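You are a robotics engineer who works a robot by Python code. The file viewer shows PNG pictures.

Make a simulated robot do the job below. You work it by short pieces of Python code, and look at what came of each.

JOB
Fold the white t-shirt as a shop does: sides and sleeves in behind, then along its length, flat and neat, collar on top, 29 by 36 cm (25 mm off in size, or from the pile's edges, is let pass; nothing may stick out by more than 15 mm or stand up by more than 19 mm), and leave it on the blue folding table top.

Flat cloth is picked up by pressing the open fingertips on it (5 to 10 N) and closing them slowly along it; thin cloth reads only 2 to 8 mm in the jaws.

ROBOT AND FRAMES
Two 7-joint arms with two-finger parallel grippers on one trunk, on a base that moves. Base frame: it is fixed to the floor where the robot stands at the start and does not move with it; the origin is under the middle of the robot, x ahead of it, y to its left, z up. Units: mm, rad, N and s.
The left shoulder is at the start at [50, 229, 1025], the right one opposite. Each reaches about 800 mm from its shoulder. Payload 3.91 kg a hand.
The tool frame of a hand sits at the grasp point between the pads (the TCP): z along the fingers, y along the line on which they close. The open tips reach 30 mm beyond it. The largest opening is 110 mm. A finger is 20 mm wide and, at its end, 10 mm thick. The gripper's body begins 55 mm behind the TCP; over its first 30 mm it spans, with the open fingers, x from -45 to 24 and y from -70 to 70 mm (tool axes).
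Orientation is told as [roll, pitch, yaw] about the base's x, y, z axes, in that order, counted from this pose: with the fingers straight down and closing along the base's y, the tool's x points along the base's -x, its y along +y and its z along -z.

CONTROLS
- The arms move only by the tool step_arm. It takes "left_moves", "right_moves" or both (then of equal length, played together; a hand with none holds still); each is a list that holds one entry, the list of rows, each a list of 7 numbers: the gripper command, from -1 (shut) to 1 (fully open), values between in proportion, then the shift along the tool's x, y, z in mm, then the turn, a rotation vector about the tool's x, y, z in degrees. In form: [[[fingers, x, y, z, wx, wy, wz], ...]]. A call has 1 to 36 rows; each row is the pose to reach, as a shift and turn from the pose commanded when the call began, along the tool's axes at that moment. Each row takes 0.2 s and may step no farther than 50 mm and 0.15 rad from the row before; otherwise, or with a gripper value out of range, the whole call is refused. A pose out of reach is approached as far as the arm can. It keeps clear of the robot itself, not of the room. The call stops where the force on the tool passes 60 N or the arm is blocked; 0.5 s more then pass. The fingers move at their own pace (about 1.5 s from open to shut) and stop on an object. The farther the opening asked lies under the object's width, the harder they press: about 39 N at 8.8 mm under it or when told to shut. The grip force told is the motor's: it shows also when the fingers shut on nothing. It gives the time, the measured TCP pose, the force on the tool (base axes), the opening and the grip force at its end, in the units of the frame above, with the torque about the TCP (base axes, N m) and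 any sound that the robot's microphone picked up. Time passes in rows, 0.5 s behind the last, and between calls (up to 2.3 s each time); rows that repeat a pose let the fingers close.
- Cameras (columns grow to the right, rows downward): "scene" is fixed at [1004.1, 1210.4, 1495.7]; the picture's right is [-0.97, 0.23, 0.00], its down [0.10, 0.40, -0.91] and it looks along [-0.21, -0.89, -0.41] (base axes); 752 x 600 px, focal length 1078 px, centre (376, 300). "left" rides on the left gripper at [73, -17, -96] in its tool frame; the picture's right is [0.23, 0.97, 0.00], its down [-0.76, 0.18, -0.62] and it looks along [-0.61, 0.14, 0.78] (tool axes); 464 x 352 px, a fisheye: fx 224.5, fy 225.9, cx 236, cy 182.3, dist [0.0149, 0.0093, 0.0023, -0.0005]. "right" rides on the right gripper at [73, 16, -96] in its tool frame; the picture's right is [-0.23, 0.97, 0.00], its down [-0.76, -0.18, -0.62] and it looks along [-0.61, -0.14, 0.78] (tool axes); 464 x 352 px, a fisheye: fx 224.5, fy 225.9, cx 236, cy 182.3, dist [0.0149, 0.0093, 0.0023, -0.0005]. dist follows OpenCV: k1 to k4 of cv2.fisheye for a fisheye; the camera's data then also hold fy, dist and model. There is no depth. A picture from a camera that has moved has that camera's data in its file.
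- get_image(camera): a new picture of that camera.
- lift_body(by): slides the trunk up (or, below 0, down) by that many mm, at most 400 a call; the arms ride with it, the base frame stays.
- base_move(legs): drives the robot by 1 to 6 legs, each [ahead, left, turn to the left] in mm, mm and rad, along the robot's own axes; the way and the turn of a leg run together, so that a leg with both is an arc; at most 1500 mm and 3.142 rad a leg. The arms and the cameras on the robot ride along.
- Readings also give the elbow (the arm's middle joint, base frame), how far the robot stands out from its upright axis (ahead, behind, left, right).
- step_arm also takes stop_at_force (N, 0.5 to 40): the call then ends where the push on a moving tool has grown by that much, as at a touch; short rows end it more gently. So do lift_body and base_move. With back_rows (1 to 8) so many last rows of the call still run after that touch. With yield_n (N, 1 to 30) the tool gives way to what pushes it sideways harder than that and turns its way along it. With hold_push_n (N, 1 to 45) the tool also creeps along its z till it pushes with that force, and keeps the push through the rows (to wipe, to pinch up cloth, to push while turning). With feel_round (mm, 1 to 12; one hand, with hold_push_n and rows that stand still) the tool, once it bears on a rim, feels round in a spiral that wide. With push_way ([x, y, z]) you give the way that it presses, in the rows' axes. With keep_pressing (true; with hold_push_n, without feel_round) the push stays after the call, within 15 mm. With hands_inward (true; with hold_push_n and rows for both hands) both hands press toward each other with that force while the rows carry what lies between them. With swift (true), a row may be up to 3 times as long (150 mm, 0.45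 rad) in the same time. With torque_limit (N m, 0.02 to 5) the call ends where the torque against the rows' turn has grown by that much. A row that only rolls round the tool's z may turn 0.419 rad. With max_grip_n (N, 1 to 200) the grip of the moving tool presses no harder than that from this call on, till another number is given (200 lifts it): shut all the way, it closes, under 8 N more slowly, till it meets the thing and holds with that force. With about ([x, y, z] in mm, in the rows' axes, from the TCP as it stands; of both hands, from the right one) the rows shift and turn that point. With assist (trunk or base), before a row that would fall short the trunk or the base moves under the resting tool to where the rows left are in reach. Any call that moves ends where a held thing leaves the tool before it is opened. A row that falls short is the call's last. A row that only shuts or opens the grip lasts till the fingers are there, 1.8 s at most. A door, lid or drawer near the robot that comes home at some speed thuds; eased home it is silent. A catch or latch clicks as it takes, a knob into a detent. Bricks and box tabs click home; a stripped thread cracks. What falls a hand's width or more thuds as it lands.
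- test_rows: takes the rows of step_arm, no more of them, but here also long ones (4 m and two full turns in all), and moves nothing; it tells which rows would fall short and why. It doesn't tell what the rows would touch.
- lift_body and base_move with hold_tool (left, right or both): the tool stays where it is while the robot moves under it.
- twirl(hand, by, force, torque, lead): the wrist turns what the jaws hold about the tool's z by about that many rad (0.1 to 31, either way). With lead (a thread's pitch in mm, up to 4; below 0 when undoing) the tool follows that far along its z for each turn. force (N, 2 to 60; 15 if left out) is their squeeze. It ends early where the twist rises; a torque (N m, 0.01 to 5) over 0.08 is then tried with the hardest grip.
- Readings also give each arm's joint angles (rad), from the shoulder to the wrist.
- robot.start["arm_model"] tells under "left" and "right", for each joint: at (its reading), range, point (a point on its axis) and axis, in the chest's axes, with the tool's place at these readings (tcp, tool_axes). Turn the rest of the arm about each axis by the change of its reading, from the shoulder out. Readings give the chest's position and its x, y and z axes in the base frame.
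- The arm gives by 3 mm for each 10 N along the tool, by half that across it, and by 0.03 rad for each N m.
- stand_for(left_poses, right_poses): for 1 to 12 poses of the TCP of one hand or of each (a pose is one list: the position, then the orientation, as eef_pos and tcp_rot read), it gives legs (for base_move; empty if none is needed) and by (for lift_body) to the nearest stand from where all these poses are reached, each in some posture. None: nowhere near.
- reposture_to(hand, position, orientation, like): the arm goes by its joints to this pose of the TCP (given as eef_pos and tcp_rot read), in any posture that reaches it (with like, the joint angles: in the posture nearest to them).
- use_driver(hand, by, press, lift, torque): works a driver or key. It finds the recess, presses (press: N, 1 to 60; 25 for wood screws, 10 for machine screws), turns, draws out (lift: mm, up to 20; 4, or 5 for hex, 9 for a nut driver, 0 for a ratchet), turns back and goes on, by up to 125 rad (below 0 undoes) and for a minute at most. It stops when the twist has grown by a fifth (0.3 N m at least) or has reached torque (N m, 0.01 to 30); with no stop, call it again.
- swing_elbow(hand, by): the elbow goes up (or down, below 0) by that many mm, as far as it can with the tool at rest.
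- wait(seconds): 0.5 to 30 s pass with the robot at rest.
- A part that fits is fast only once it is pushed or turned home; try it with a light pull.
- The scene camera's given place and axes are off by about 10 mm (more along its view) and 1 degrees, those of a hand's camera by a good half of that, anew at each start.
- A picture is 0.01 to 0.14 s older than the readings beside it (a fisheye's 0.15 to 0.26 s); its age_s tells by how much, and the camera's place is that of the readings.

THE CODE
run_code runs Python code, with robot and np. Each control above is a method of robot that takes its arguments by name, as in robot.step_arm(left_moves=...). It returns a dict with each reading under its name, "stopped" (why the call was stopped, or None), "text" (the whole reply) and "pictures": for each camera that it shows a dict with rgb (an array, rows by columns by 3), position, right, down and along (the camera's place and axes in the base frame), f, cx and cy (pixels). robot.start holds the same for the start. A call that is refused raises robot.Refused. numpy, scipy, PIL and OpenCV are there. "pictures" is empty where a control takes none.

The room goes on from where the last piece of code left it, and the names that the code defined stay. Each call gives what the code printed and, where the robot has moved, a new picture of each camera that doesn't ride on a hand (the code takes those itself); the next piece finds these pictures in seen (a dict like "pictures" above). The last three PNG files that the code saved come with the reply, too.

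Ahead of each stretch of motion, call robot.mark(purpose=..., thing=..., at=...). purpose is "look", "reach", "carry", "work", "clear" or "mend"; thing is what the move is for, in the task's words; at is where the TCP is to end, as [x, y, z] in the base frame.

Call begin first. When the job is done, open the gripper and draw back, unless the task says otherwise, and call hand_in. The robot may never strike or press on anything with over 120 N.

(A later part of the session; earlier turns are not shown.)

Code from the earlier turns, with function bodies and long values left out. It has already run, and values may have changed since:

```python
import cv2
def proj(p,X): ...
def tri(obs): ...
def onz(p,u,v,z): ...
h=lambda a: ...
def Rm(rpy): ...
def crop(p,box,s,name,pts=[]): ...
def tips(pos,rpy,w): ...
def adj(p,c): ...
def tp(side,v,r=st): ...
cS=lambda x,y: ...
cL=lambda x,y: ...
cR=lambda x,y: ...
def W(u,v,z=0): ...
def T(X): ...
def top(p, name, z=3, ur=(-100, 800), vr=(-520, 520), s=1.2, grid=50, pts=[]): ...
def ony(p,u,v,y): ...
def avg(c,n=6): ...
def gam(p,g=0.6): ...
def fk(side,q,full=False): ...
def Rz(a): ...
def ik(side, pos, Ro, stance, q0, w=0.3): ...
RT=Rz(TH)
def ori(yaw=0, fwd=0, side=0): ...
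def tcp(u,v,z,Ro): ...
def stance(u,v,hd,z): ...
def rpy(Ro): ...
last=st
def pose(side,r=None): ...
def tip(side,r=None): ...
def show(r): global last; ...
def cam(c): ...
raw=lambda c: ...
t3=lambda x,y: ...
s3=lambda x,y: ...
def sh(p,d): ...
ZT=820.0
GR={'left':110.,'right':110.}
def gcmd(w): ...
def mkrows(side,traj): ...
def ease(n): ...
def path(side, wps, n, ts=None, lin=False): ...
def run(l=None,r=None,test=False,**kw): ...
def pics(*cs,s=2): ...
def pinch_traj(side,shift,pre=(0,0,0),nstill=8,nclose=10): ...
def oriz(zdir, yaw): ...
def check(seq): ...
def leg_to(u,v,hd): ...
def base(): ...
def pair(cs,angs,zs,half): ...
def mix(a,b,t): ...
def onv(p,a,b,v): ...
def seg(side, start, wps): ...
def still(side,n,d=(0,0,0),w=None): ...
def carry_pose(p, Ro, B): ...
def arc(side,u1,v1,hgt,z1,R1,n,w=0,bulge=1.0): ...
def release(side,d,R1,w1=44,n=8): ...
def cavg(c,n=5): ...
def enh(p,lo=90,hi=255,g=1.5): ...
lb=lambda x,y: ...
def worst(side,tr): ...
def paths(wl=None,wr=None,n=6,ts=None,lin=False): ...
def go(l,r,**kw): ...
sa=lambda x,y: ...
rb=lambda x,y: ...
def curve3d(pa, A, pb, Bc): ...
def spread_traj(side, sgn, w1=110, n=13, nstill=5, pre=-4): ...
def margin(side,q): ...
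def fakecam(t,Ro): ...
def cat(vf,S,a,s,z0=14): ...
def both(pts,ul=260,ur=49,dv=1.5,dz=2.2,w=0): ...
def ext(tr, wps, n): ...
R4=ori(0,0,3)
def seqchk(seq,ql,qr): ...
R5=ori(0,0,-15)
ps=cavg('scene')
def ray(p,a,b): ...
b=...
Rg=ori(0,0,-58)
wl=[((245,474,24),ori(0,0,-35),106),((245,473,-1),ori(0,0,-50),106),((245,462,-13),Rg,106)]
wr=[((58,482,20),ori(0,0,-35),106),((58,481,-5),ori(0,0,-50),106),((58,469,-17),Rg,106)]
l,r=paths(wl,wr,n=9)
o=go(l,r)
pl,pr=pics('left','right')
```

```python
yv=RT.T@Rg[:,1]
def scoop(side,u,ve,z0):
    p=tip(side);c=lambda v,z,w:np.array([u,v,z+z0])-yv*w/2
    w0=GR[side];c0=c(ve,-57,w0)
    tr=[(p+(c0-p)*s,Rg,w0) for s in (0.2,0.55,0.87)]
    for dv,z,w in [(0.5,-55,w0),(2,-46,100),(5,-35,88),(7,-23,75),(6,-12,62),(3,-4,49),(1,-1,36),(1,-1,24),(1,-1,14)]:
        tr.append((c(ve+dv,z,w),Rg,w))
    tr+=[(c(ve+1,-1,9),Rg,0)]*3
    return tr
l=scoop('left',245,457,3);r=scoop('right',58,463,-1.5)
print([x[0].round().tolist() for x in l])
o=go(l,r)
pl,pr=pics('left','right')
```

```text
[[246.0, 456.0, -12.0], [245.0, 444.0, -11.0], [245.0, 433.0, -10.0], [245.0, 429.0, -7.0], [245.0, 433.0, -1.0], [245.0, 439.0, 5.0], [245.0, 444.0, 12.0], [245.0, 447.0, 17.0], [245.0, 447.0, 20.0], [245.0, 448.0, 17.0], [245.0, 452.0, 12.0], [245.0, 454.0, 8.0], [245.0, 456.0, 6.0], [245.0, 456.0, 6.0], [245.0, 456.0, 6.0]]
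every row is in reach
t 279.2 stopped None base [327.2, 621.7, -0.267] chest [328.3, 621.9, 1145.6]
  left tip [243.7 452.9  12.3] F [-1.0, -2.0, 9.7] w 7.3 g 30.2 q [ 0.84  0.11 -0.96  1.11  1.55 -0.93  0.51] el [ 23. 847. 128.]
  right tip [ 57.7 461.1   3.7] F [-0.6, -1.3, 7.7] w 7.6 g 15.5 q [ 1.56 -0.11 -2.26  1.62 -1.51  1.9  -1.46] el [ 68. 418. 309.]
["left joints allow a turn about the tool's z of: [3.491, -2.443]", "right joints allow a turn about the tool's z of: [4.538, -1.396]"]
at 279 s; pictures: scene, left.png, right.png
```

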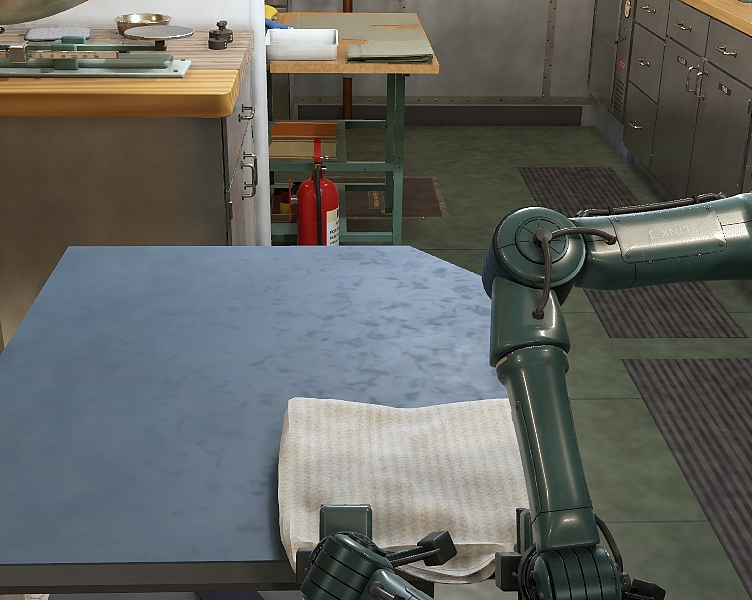

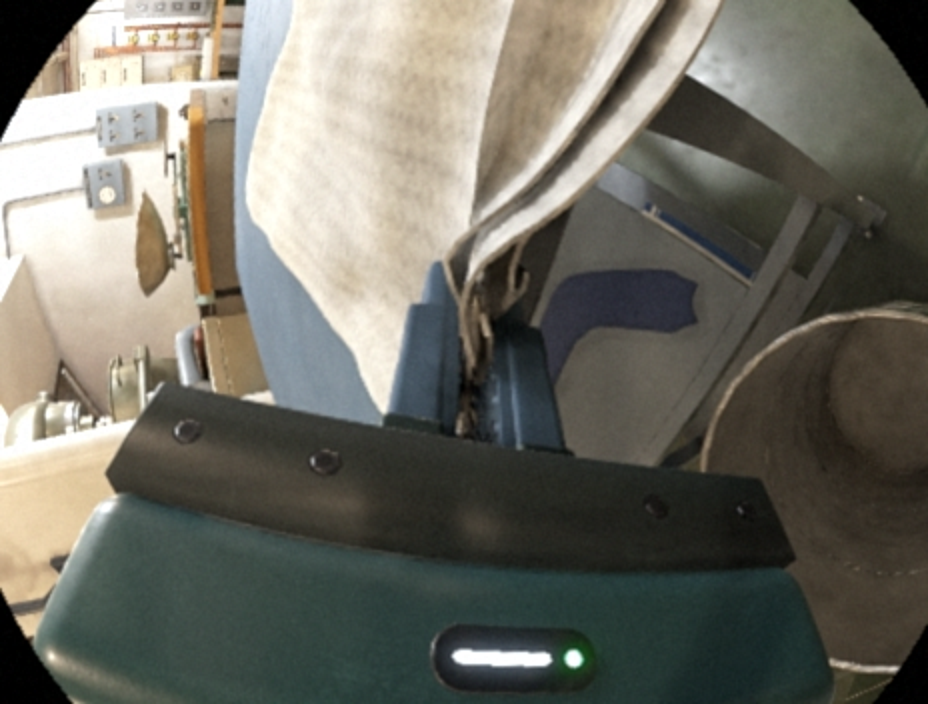

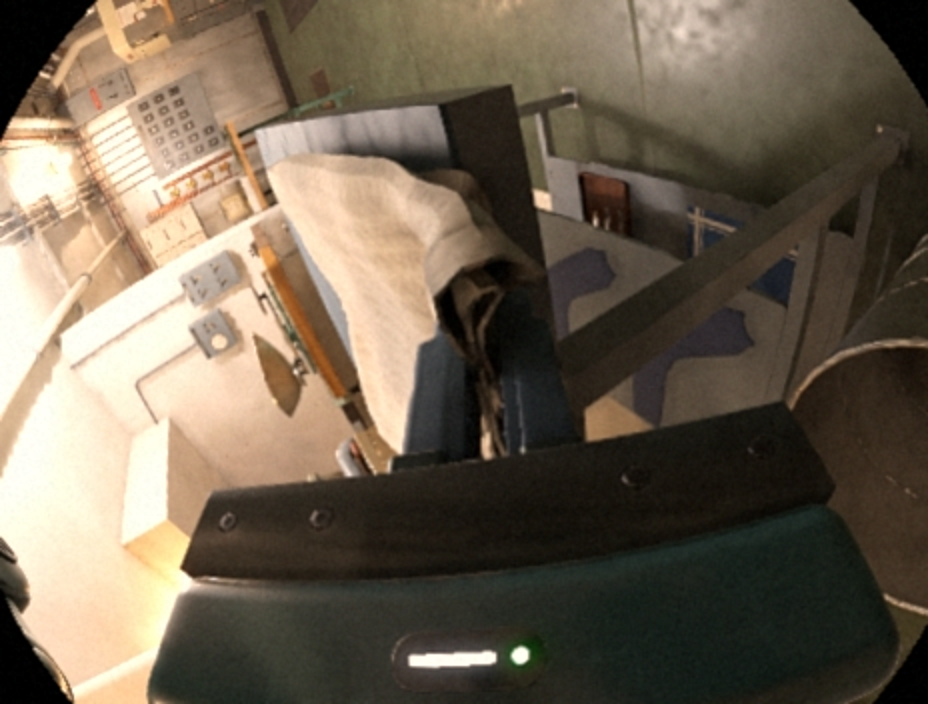

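```python
robot.mark(purpose='work',thing='turn the folded t-shirt over, collar on top',at=tcp(93,90,18,ori(0,0,50)).tolist())
Rh=ori(0,0,-52)
l,r=paths([((245,456,40),Rg,0),((245,462,85),Rh,0)],[((58,462,34),Rg,0),((58,468,80),Rh,0)],n=6)
o=go(l,r)
pl=cavg('left');pr=cavg('right');ps=cavg('scene')
crop(pl,(0,0,464,352),2,'left.png');crop(pr,(0,0,464,352),2,'right.png');crop(ps,(270,360,600,600),4,'c.png')
```

```text
every row is in reach
t 280.9 stopped None base [327.2, 621.7, -0.267] chest [329.0, 621.6, 1145.3]
  left tip [246.5 463.2  78.7] F [-1.1, 0.2, -0.3] w 6.7 g 28.7 q [ 1.01  0.15 -1.    1.24  1.48 -1.08  0.8 ] el [ 53. 858. 171.]
  right tip [ 58.7 467.6  77.2] F [-0.2, 0.4, -0.6] w 6.4 g 10.5 q [ 1.85 -0.06 -2.19  1.81 -1.32  1.8  -1.5 ] el [ 62. 402. 398.]
["left joints allow a turn about the tool's z of: [3.665, -2.269]", "right joints allow a turn about the tool's z of: [3.491, -1.396]"]
at 282 s; pictures: scene, left.png, right.png, c.png
```

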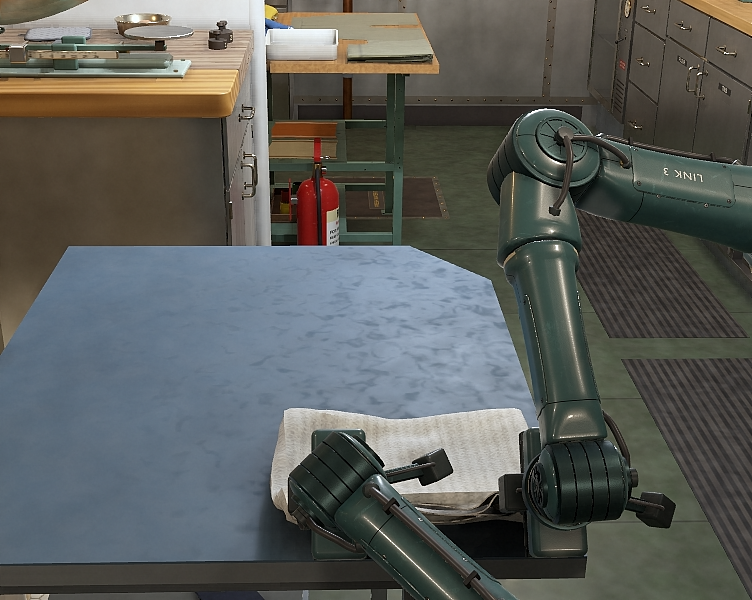

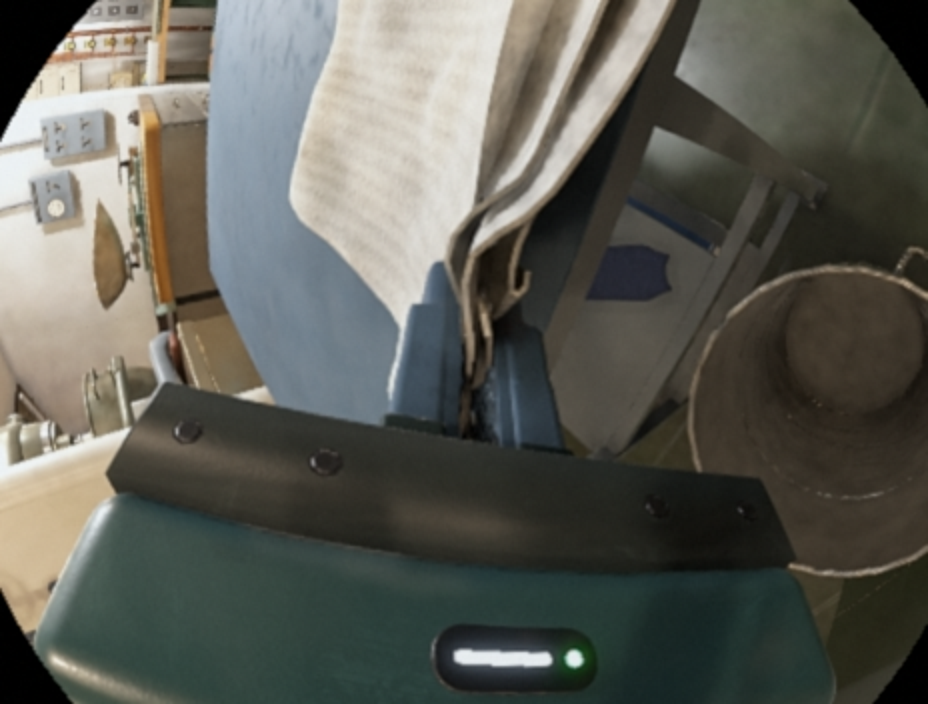

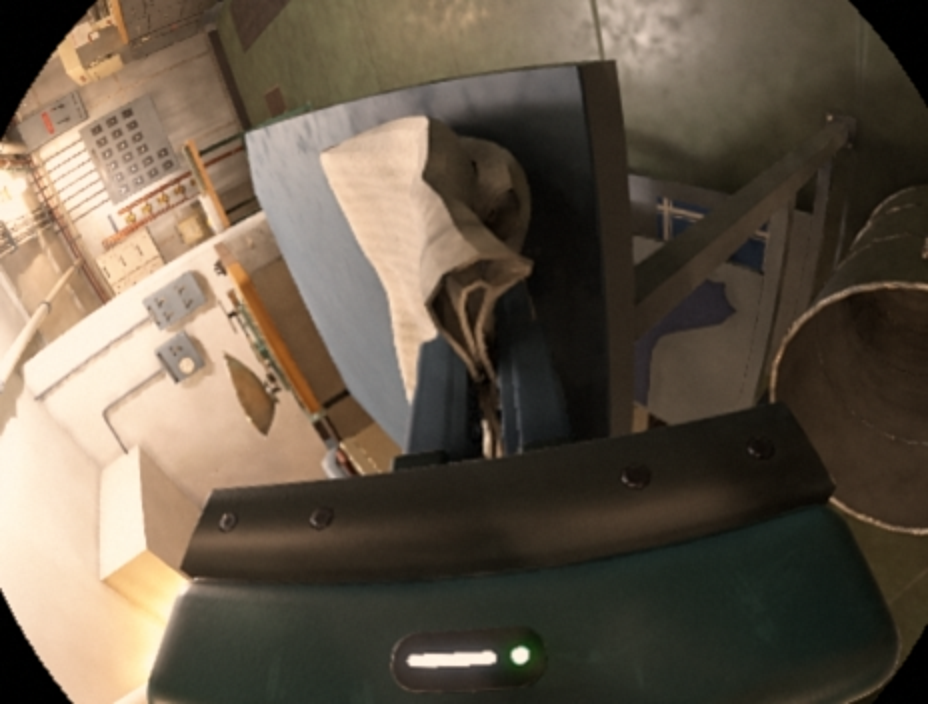

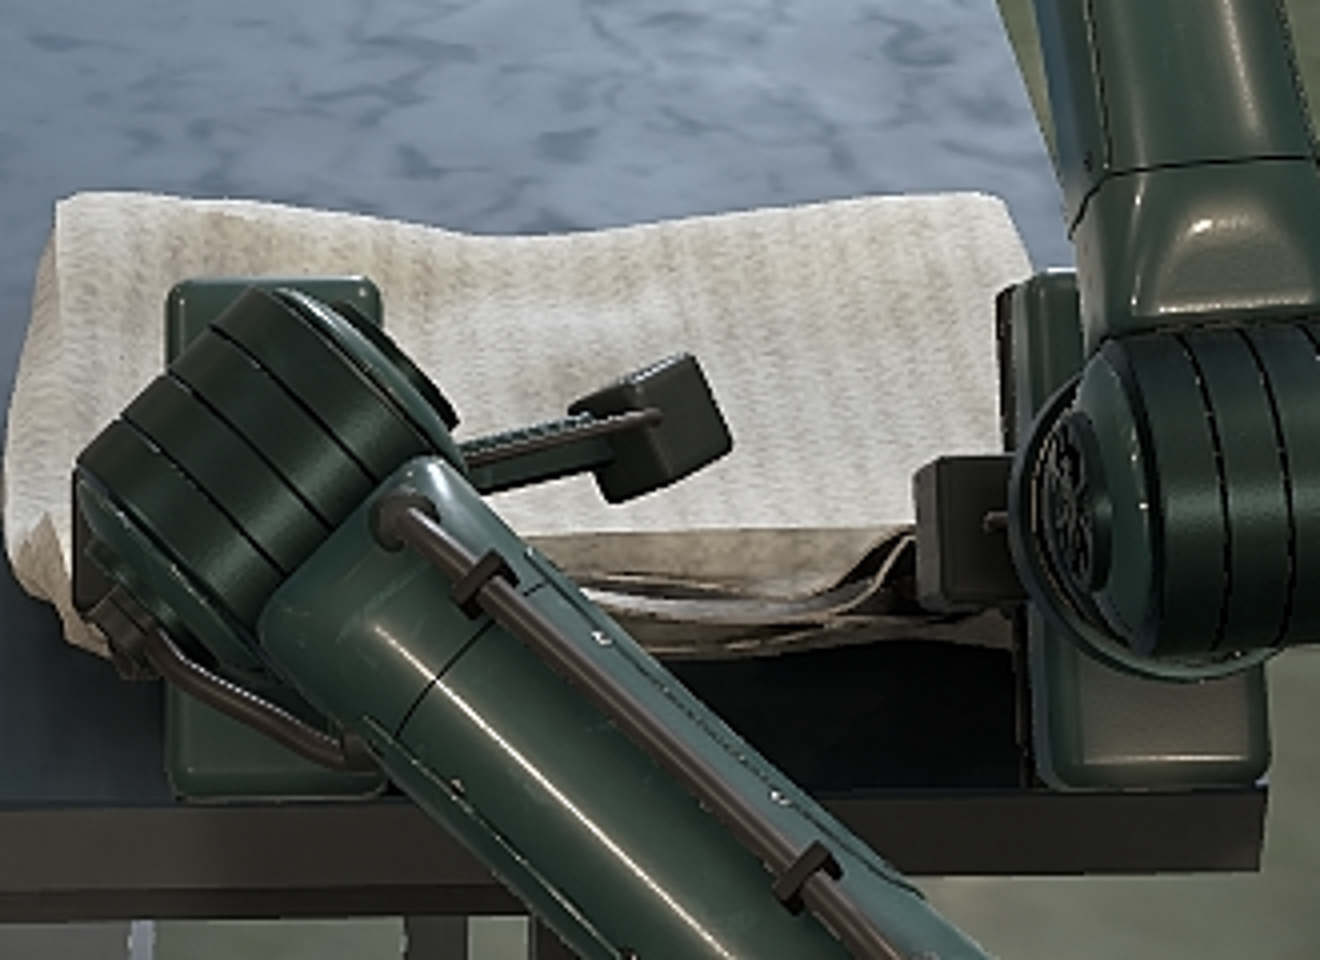

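```python
wl,wr=both([(474,180,-38),(500,270,-22),(538,318,-8)],ul=246,ur=58,dv=0.5)
l,r=paths(wl,wr,n=13)
o=go(l,r)
pl=cavg('left');pr=cavg('right');ps=cavg('scene')
crop(pl,(0,0,464,352),2,'left.png');crop(pr,(0,0,464,352),2,'right.png');crop(ps,(230,250,640,600),3,'c.png')
```

```text
every row is in reach
t 284.7 stopped None base [327.2, 621.8, -0.267] chest [329.0, 621.7, 1145.1]
  left tip [245.2 537.5 320.9] F [-1.4, 0.1, -0.7] w 6.7 g 27.7 q [ 1.82 -0.09 -1.14  0.8   1.55 -1.92  1.  ] el [ 76. 779. 408.]
  right tip [ 56.7 538.4 316.5] F [0.3, 0.6, -0.8] w 6.4 g 10.2 q [ 2.29  0.38 -1.66  1.82 -0.92  1.72 -1.77] el [-21. 278. 518.]
["left joints allow a turn about the tool's z of: [4.014, -1.92]", "right joints allow a turn about the tool's z of: [5.411, -1.396]"]
at 288 s; pictures: scene, left.png, right.png, c.png
```

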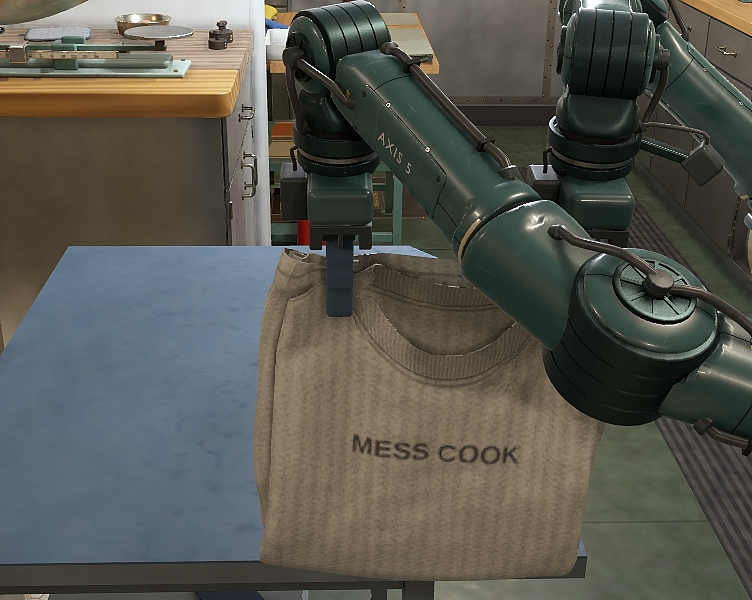

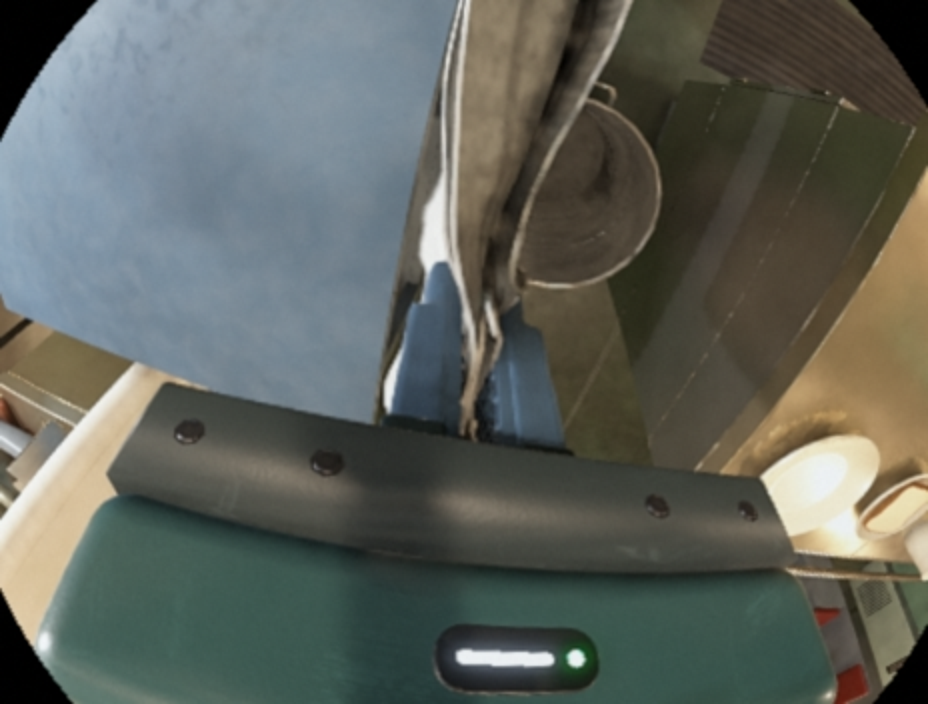

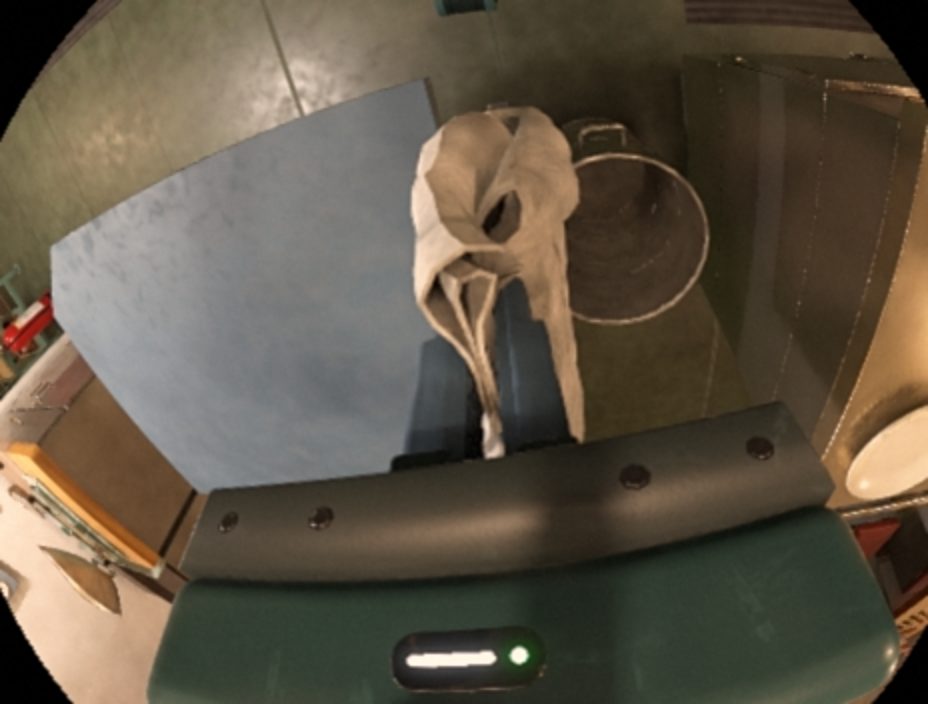

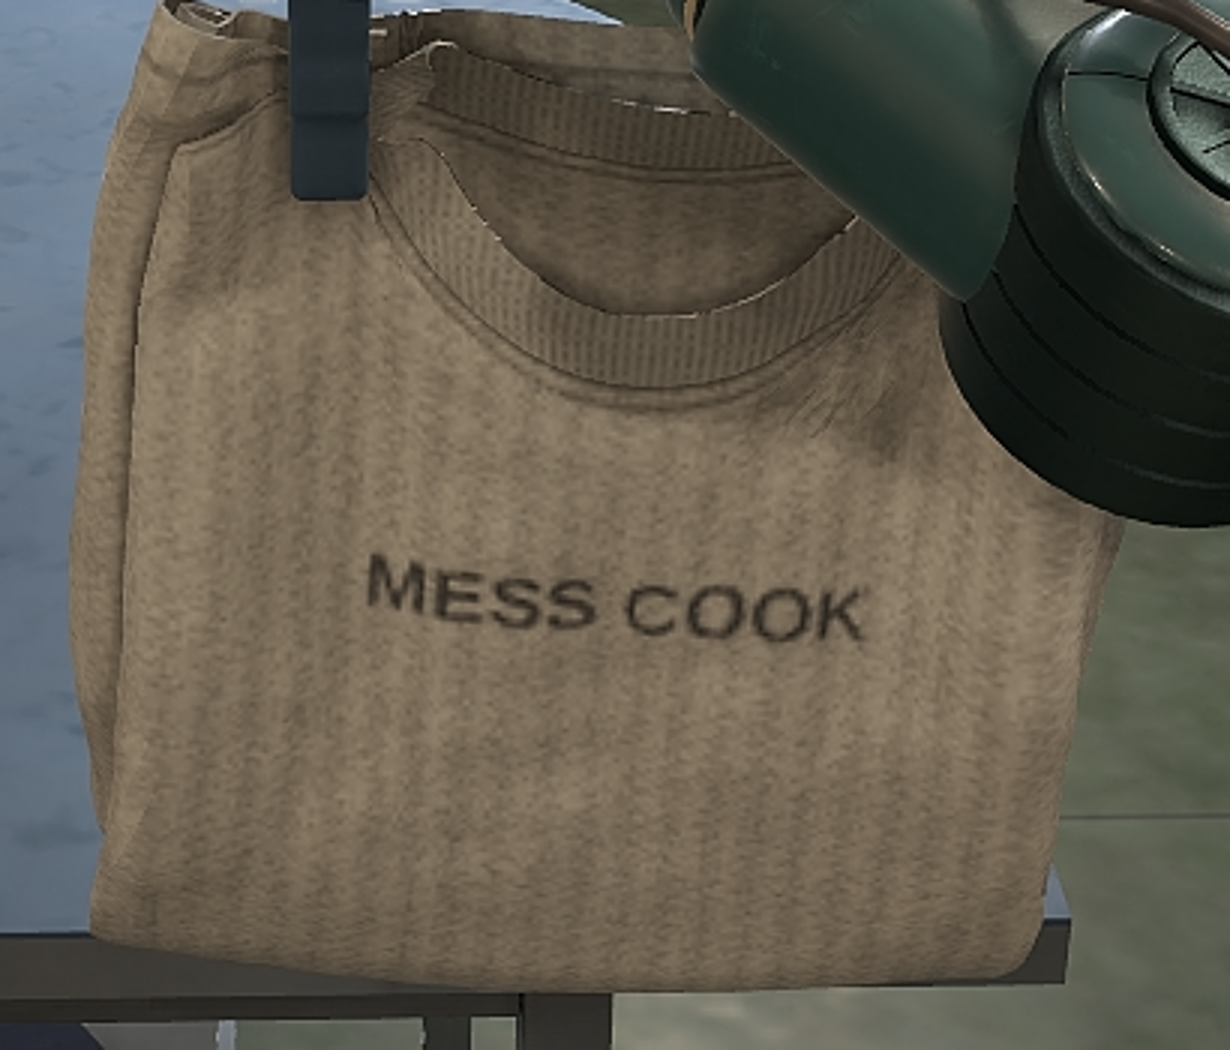

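```python
qln=np.array(last['left_joint angles']);qrn=np.array(last['right_joint angles'])
b=base();print(b)
for px in [(265,563),(330,573),(400,579),(480,578),(570,574)]:
    o_,d_=ray(ps,*px);c=T(o_);d=RT.T@d_;print(px,(c+d*(540-c[1])/d[1]).round())
S1=(b[0],b[1],b[2],1145)
for S3 in [(-195,85,-15,1145),(-195,75,-12,1145)]:
    S2=(b[0]+36,b[1]-305,b[2],1145)
    seqchk([(S1,(245,57,520,228,3)),(S2,(281,93,215,228,3)),((-220,200,-9,1145),(281,93,215,228,3)),(S3,(281,93,215,228,3)),(S3,(281,93,165,175,20)),(S3,(281,93,120,110,35)),(S3,(281,93,90,55,46)),(S3,(281,93,78,20,50)),(S3,(281,93,35,35,48))],qln,qrn);print()
```

```text
[-279.8  614.6   -2.9]
(265, 563) [315. 540.  71.]
(330, 573) [256. 540.  58.]
(400, 579) [192. 540.  50.]
(480, 578) [119. 540.  49.]
(570, 574) [ 36. 540.  52.]
(np.float64(-279.8), np.float64(614.6), np.float64(-2.9)) (520, 228, 3) [ 1.71 -0.21 -1.3   0.74  1.45 -1.88  1.  ] 0.0 [ 73. 743. 371.] | [ 2.12  0.58 -1.73  2.07 -1.09  1.44 -1.76] 0.0 [-18. 218. 463.]
(np.float64(-243.8), np.float64(309.6), np.float64(-2.9)) (215, 228, 3) [ 1.71 -0.21 -1.3   0.74  1.45 -1.88  1.  ] 0.0 [109. 438. 371.] | [ 2.12  0.58 -1.73  2.07 -1.09  1.44 -1.76] 0.0 [ 18. -87. 463.]
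(-220, 200, -9) (215, 228, 3) [ 1.63  0.37 -1.26  1.45  1.57 -1.96  1.24] 0.0 [171. 465. 348.] | [ 2.11  0.12 -1.66  1.84 -1.05  1.37 -1.64] 0.0 [ 55. -93. 483.]
(-195, 85, -15) (215, 228, 3) [ 1.64  0.9  -1.26  1.85  1.7  -1.96  1.24] 0.0 [171. 464. 346.] | [ 2.14 -0.34 -1.58  1.48 -1.01  1.38 -1.63] 0.0 [ 58. -94. 478.]
(-195, 85, -15) (165, 175, 20) [ 1.73  0.61 -1.6   1.74  1.64 -1.96  1.38] 0.0 [208. 381. 366.] | [ 1.96  0.   -1.68  1.9  -1.23  1.   -1.56] 0.0 [  77. -205.  441.]
(-195, 85, -15) (120, 110, 35) [ 1.68  0.29 -1.83  1.49  1.61 -1.96  1.43] 0.0 [222. 282. 353.] | [ 1.74  0.29 -1.84  2.12 -1.52  0.69 -1.61] 0.0 [  65. -294.  371.]
(-195, 85, -15) (90, 55, 46) [ 1.59  0.02 -2.02  1.18  1.62 -1.96  1.38] 0.0 [209. 200. 322.] | [ 1.53  0.49 -1.95  2.13 -1.59  0.47 -1.88] 0.0 [  33. -346.  306.]
(-195, 85, -15) (78, 20, 50) [ 1.49 -0.1  -2.09  0.98  1.59 -1.96  1.33] 0.0 [194. 166. 291.] | [ 1.4   0.55 -1.97  2.07 -1.52  0.4  -2.11] 0.0 [  15. -360.  270.]
(-195, 85, -15) (35, 35, 48) [ 1.51 -0.24 -2.11  0.79  1.65 -1.96  1.25] 0.0 [174. 128. 296.] | [ 1.43  0.69 -1.93  2.13 -1.4   0.5  -2.26] 0.0 [ -15. -390.  283.]

(np.float64(-279.8), np.float64(614.6), np.float64(-2.9)) (520, 228, 3) [ 1.71 -0.21 -1.3   0.74  1.45 -1.88  1.  ] 0.0 [ 73. 743. 371.] | [ 2.12  0.58 -1.73  2.07 -1.09  1.44 -1.76] 0.0 [-18. 218. 463.]
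(np.float64(-243.8), np.float64(309.6), np.float64(-2.9)) (215, 228, 3) [ 1.71 -0.21 -1.3   0.74  1.45 -1.88  1.  ] 0.0 [109. 438. 371.] | [ 2.12  0.58 -1.73  2.07 -1.09  1.44 -1.76] 0.0 [ 18. -87. 463.]
(-220, 200, -9) (215, 228, 3) [ 1.63  0.37 -1.26  1.45  1.57 -1.96  1.24] 0.0 [171. 465. 348.] | [ 2.11  0.12 -1.66  1.84 -1.05  1.37 -1.64] 0.0 [ 55. -93. 483.]
(-195, 75, -12) (215, 228, 3) [ 1.64  0.85 -1.26  1.81  1.69 -1.96  1.19] 0.0 [160. 459. 346.] | [ 2.14 -0.32 -1.59  1.48 -1.01  1.38 -1.6 ] 0.0 [ 68. -95. 479.]
(-195, 75, -12) (165, 175, 20) [ 1.72  0.56 -1.59  1.7   1.62 -1.96  1.33] 0.0 [196. 378. 365.] | [ 1.97  0.02 -1.69  1.91 -1.24  0.99 -1.51] 0.0 [  90. -204.  444.]
(-195, 75, -12) (120, 110, 35) [ 1.68  0.24 -1.83  1.46  1.59 -1.96  1.39] 0.0 [211. 280. 352.] | [ 1.76  0.31 -1.86  2.14 -1.57  0.67 -1.53] 0.0 [  82. -295.  375.]
(-195, 75, -12) (90, 55, 46) [ 1.58 -0.03 -2.02  1.15  1.6  -1.96  1.34] 0.0 [199. 198. 320.] | [ 1.56  0.5  -1.99  2.16 -1.7   0.43 -1.73] 0.0 [  53. -347.  313.]
(-195, 75, -12) (78, 20, 50) [ 1.48 -0.15 -2.08  0.95  1.56 -1.96  1.29] 0.0 [184. 164. 289.] | [ 1.45  0.56 -2.04  2.1  -1.64  0.33 -1.95] 0.0 [  39. -360.  282.]
(-195, 75, -12) (35, 35, 48) [ 1.5  -0.29 -2.11  0.76  1.63 -1.96  1.21] 0.0 [164. 125. 293.] | [ 1.48  0.71 -2.    2.16 -1.47  0.43 -2.15] 0.0 [   7. -394.  294.]
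at 288 s; pictures: none, as the robot has not moved
```

```python
wl,wr=both([(536,275,-2),(524,229,3)],ul=245.5,ur=57.5,dv=0.5)
l,r=paths(wl,wr,n=6)
o=go(l,r)
b=base();o=robot.base_move(legs=[leg_to(b[0]+36,b[1]-309,b[2])]);show(o)
pl=cavg('left');pr=cavg('right');ps=cavg('scene')
crop(pl,(0,0,464,352),2,'left.png');crop(pr,(0,0,464,352),2,'right.png');crop(ps,(230,230,640,600),3,'c.png')
```

```text
every row is in reach
t 289.5 stopped None base [327.2, 621.7, -0.267] chest [329.1, 621.9, 1144.5]
  left tip [246.5 522.7 230.5] F [-0.6, 0.1, -0.7] w 6.7 g 28.5 q [ 1.74 -0.19 -1.35  0.76  1.52 -1.86  1.01] el [ 76. 748. 378.]
  right tip [ 57.6 524.1 225.6] F [0.2, 0.3, -0.5] w 6.4 g 10.6 q [ 2.12  0.57 -1.74  2.07 -1.09  1.43 -1.76] el [-14. 222. 463.]
["left joints allow a turn about the tool's z of: [4.014, -1.92]", "right joints allow a turn about the tool's z of: [5.411, -1.396]"]
t 293.3 stopped None base [295.8, 308.8, -0.264] chest [297.2, 312.4, 1144.5]
  left tip [281.9 216.2 230.8] F [-0.7, 0.4, -0.6] w 6.7 g 27.9 q [ 1.74 -0.19 -1.35  0.76  1.52 -1.86  1.01] el [110. 441. 378.]
  right tip [ 93.1 216.6 226.3] F [0.3, 0.3, -0.4] w 6.4 g 10.1 q [ 2.12  0.57 -1.74  2.07 -1.09  1.43 -1.76] el [ 23. -87. 464.]
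at 294 s; pictures: scene, left.png, right.png, c.png
```

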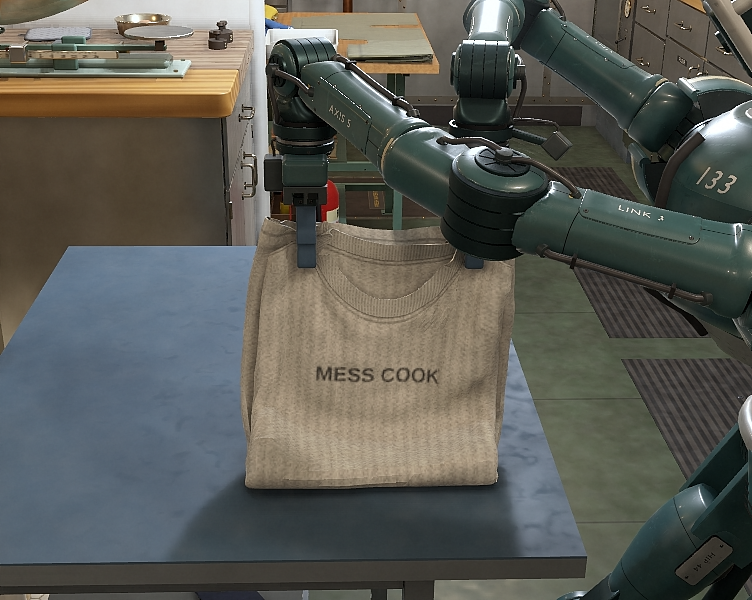

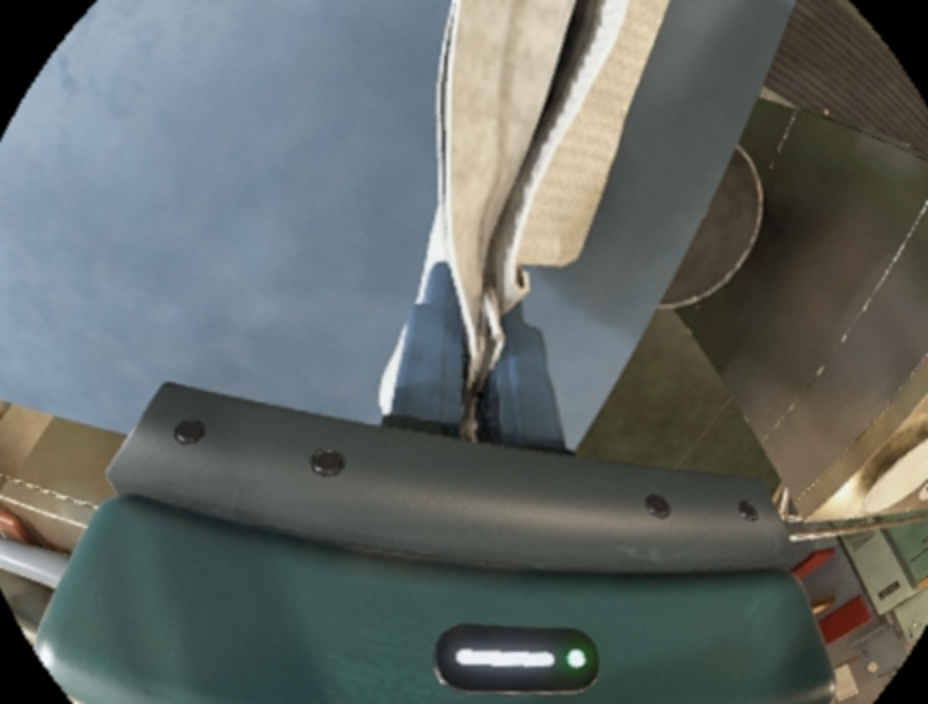

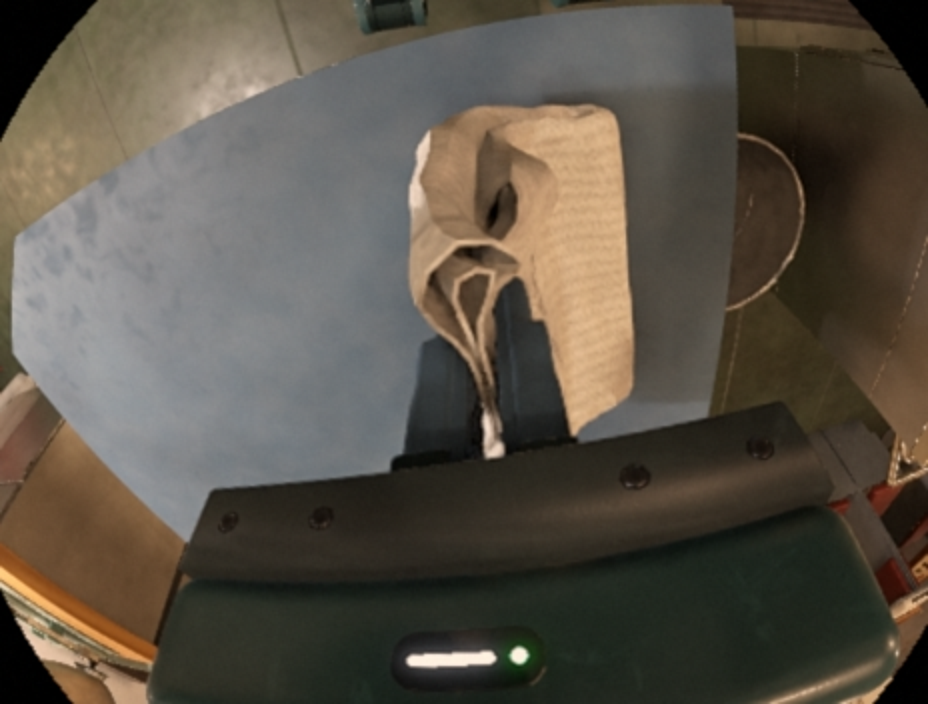

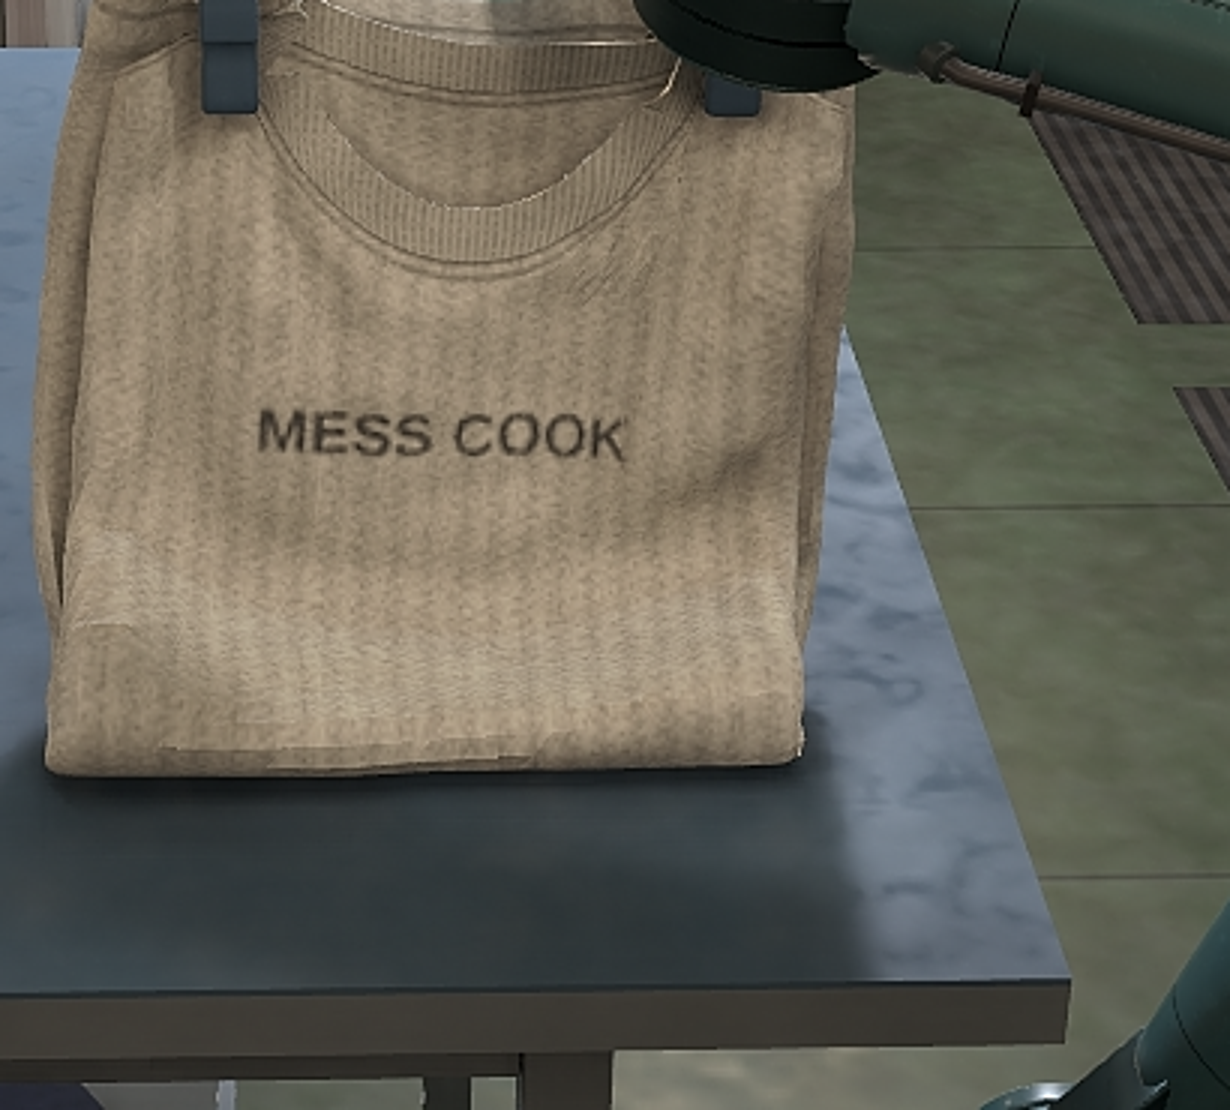

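```python
o=robot.base_move(legs=[leg_to(-195,80,-15)],hold_tool='both');show(o)
pr=cavg('right');ps=cavg('scene')
top(pr,'a.png',z=15,ur=(20,400),vr=(150,480),s=2.4,grid=20)
top(ps,'b.png',z=8,ur=(20,400),vr=(150,480),s=2.4,grid=20)
print(base())
```

```text
t 299.2 stopped None base [299.2, 81.7, -0.475] chest [297.2, 81.9, 1144.7]
  left tip [282.4 214.2 230.6] F [-0.9, 0.3, -0.6] w 6.7 g 28.4 q [ 1.58  0.9  -1.18  1.85  1.68 -2.    1.24] el [174. 460. 335.]
  right tip [ 93.8 214.5 226.2] F [0.3, 0.4, -0.4] w 6.4 g 10.3 q [ 2.13 -0.35 -1.57  1.47 -1.03  1.39 -1.63] el [ 62. -94. 474.]
[-191.2   81.   -14.8]
at 299 s; pictures: scene, a.png, b.png
```

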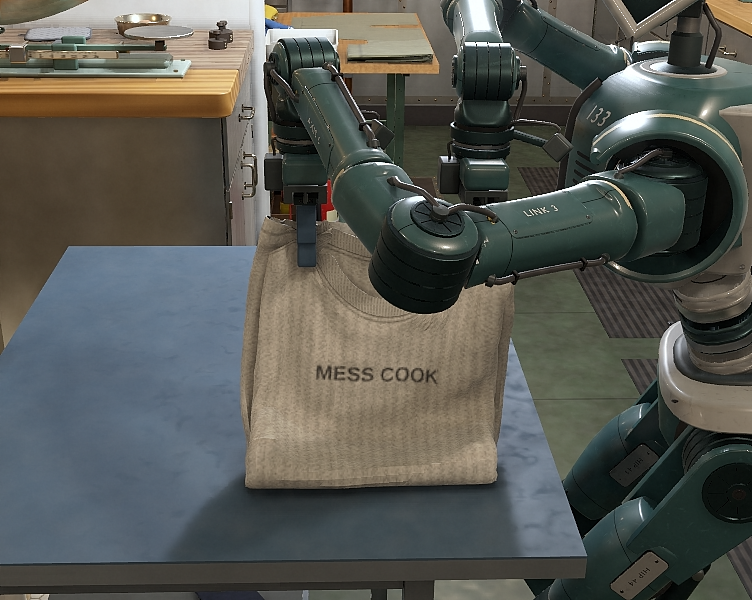

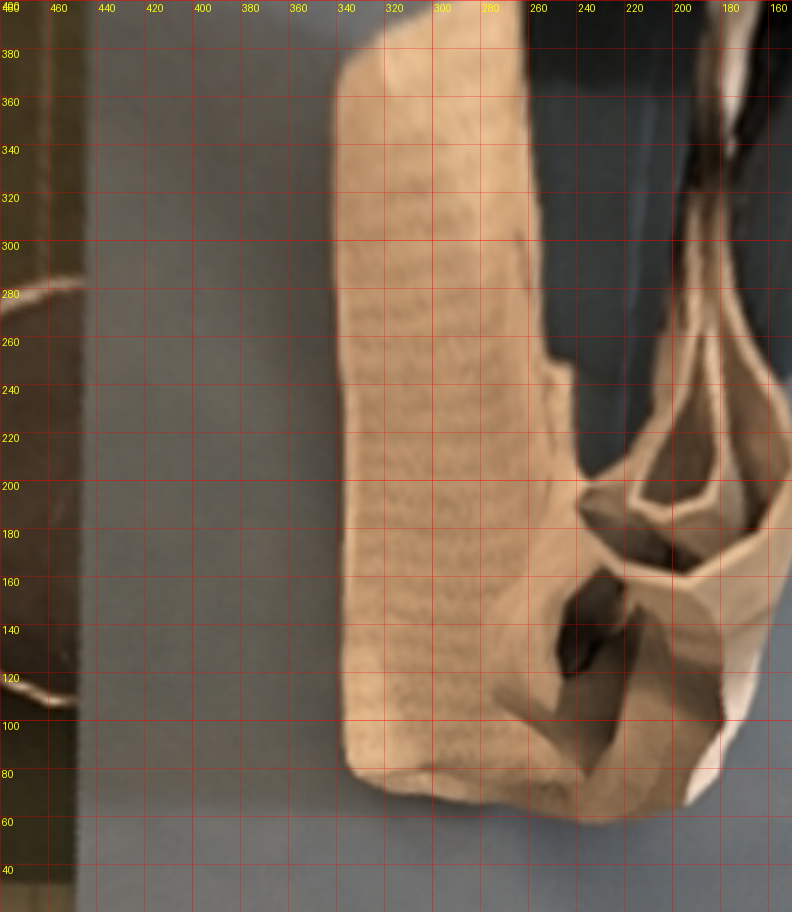

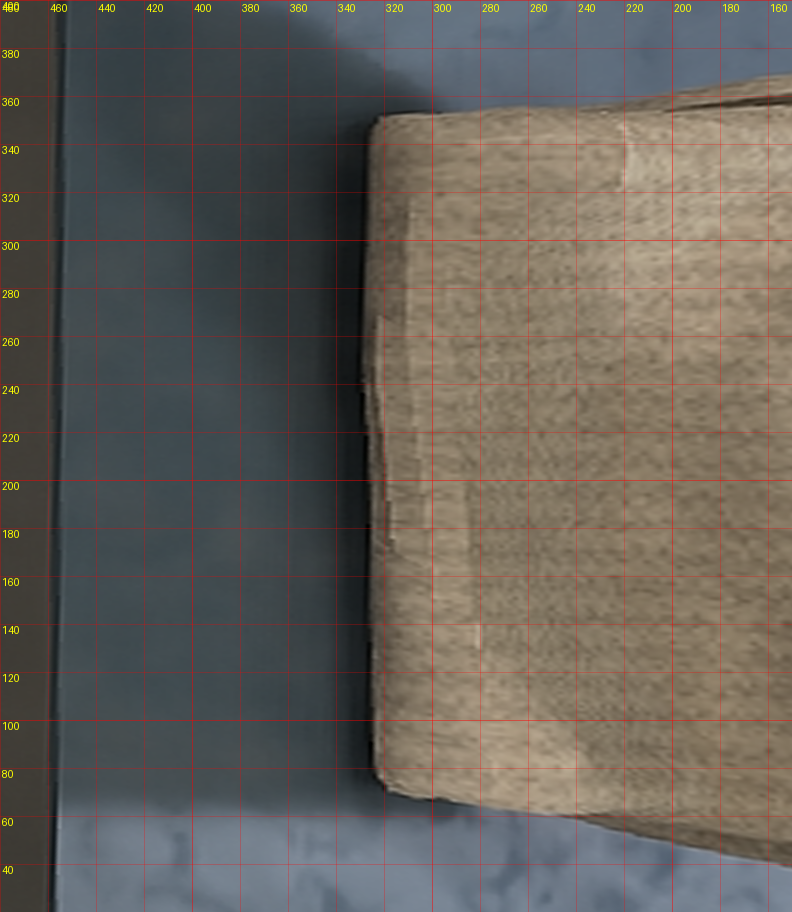

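```python
def onv(p,a,b,v):
    o_,d_=ray(p,a,b);c=T(o_);d=RT.T@d_;return (c+d*(v-c[1])/d[1]).round(1)
print('left finger',onv(ps,306.7,267,222),tip('left'))
for n,px,v in [('far shoulder',(268,256),215),('far hem',(254,256),195),('far mid top',(255,350),225),('far mid hem',(241.5,380),205),('near mid top',(500,370),225),('near mid hem',(509,370),205),('near hem',(514,285),195),('fold far',(246,482),322),('fold near',(497,480),322),('neck',(382,318),220),('text l',(316,374),228),('text r',(439,377),228)]:
    print(n,onv(ps,*px,v))
crop(ps,(230,200,540,500),4,'c.png')
```

```text
left finger [280.4 222.  229.6] [282.443 214.213 230.633]
far shoulder [323.4 215.  240.4]
far hem [340.6 195.  232.6]
far mid top [341.7 225.  128.5]
far mid hem [360.8 205.   79.1]
near mid top [ 57.2 225.   98.5]
near mid hem [ 43.  205.   87.8]
near hem [ 41.6 195.  193.6]
fold far [350.  322.   13.6]
fold near [ 70.  322.   10.7]
neck [195.7 220.  164.9]
text l [272.2 228.   98. ]
text r [128.9 228.   91.9]
at 299 s; pictures: c.png
```

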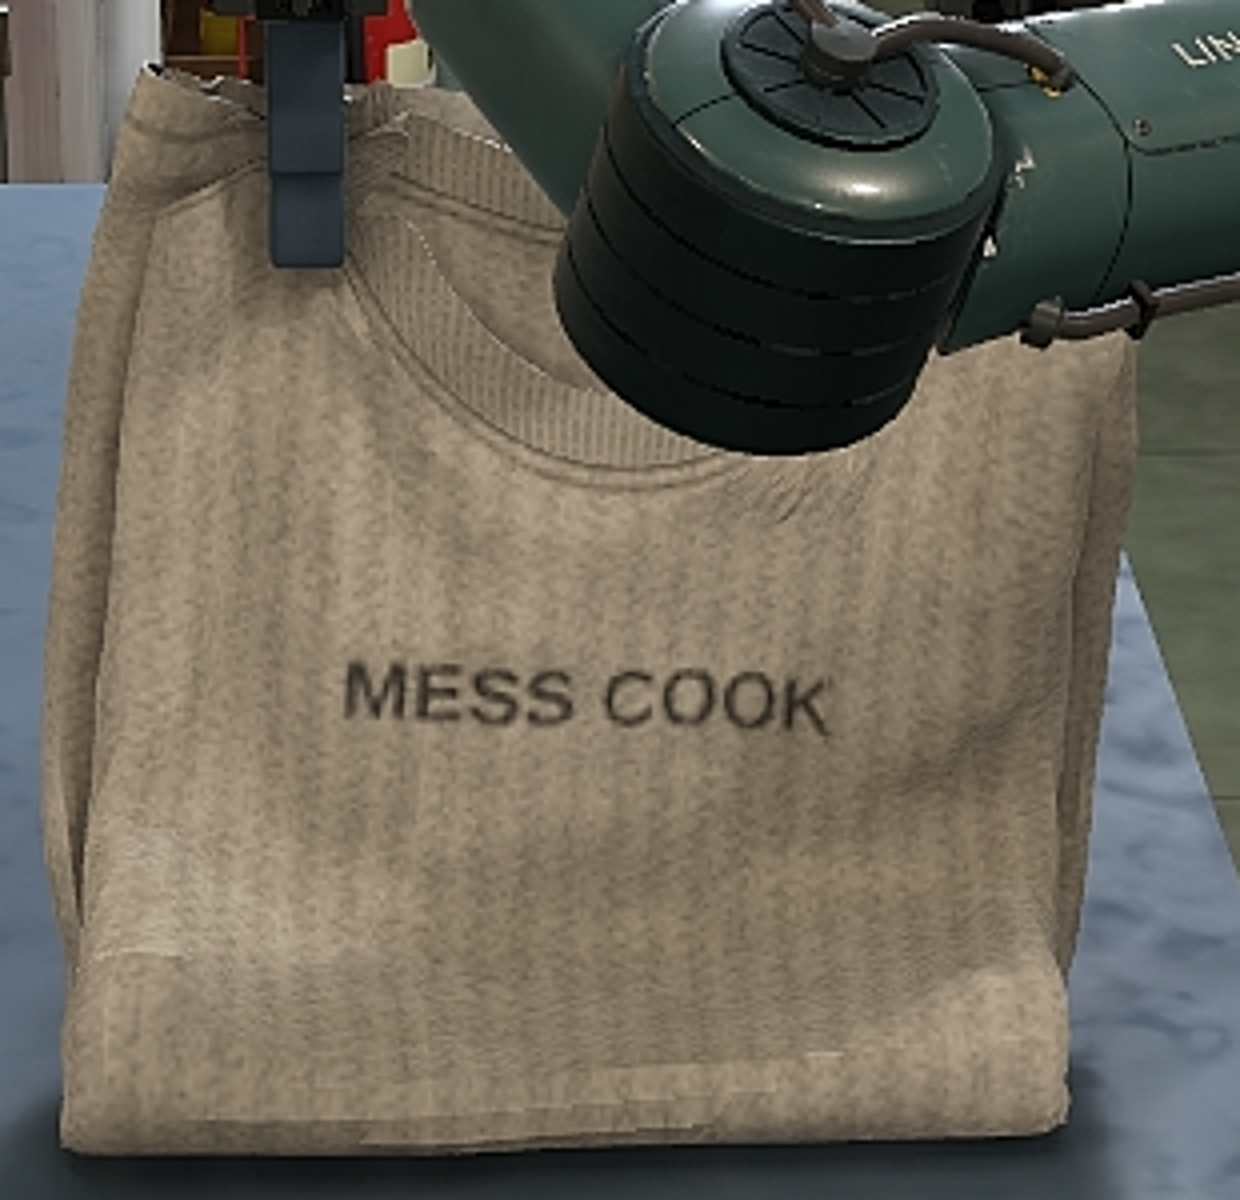

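```python
wl,wr=both([(165,186,18),(110,121,33),(62,62,45),(36,28,50),(30,16,50)],ul=287,ur=98.4,dv=0)
l,r=paths(wl,wr,n=14)
o=go(l,r)
pl=cavg('left');pr=cavg('right');ps=cavg('scene')
crop(pl,(0,0,464,352),2,'left.png');crop(pr,(0,0,464,352),2,'right.png');top(ps,'c.png',z=15,ur=(0,420),vr=(-80,400),s=2.2,grid=20);
```

```text
every row is in reach
t 302.6 stopped None base [299.2, 81.6, -0.475] chest [297.1, 81.8, 1144.5]
  left tip [286.6  30.1  18.5] F [-0.3, 0.7, 0.9] w 6.7 g 27.9 q [ 1.44 -0.31 -2.15  0.65  1.61 -1.96  1.18] el [162. 109. 275.]
  right tip [98.5 29.6 13.9] F [0.3, 0.2, 0.9] w 6.4 g 10.8 q [ 1.34  0.7  -1.92  2.07 -1.36  0.47 -2.37] el [ -18. -396.  262.]
["left joints allow a turn about the tool's z of: [4.189, -1.745]", "right joints allow a turn about the tool's z of: [6.283, -0.524]"]
at 303 s; pictures: scene, left.png, right.png, c.png
```

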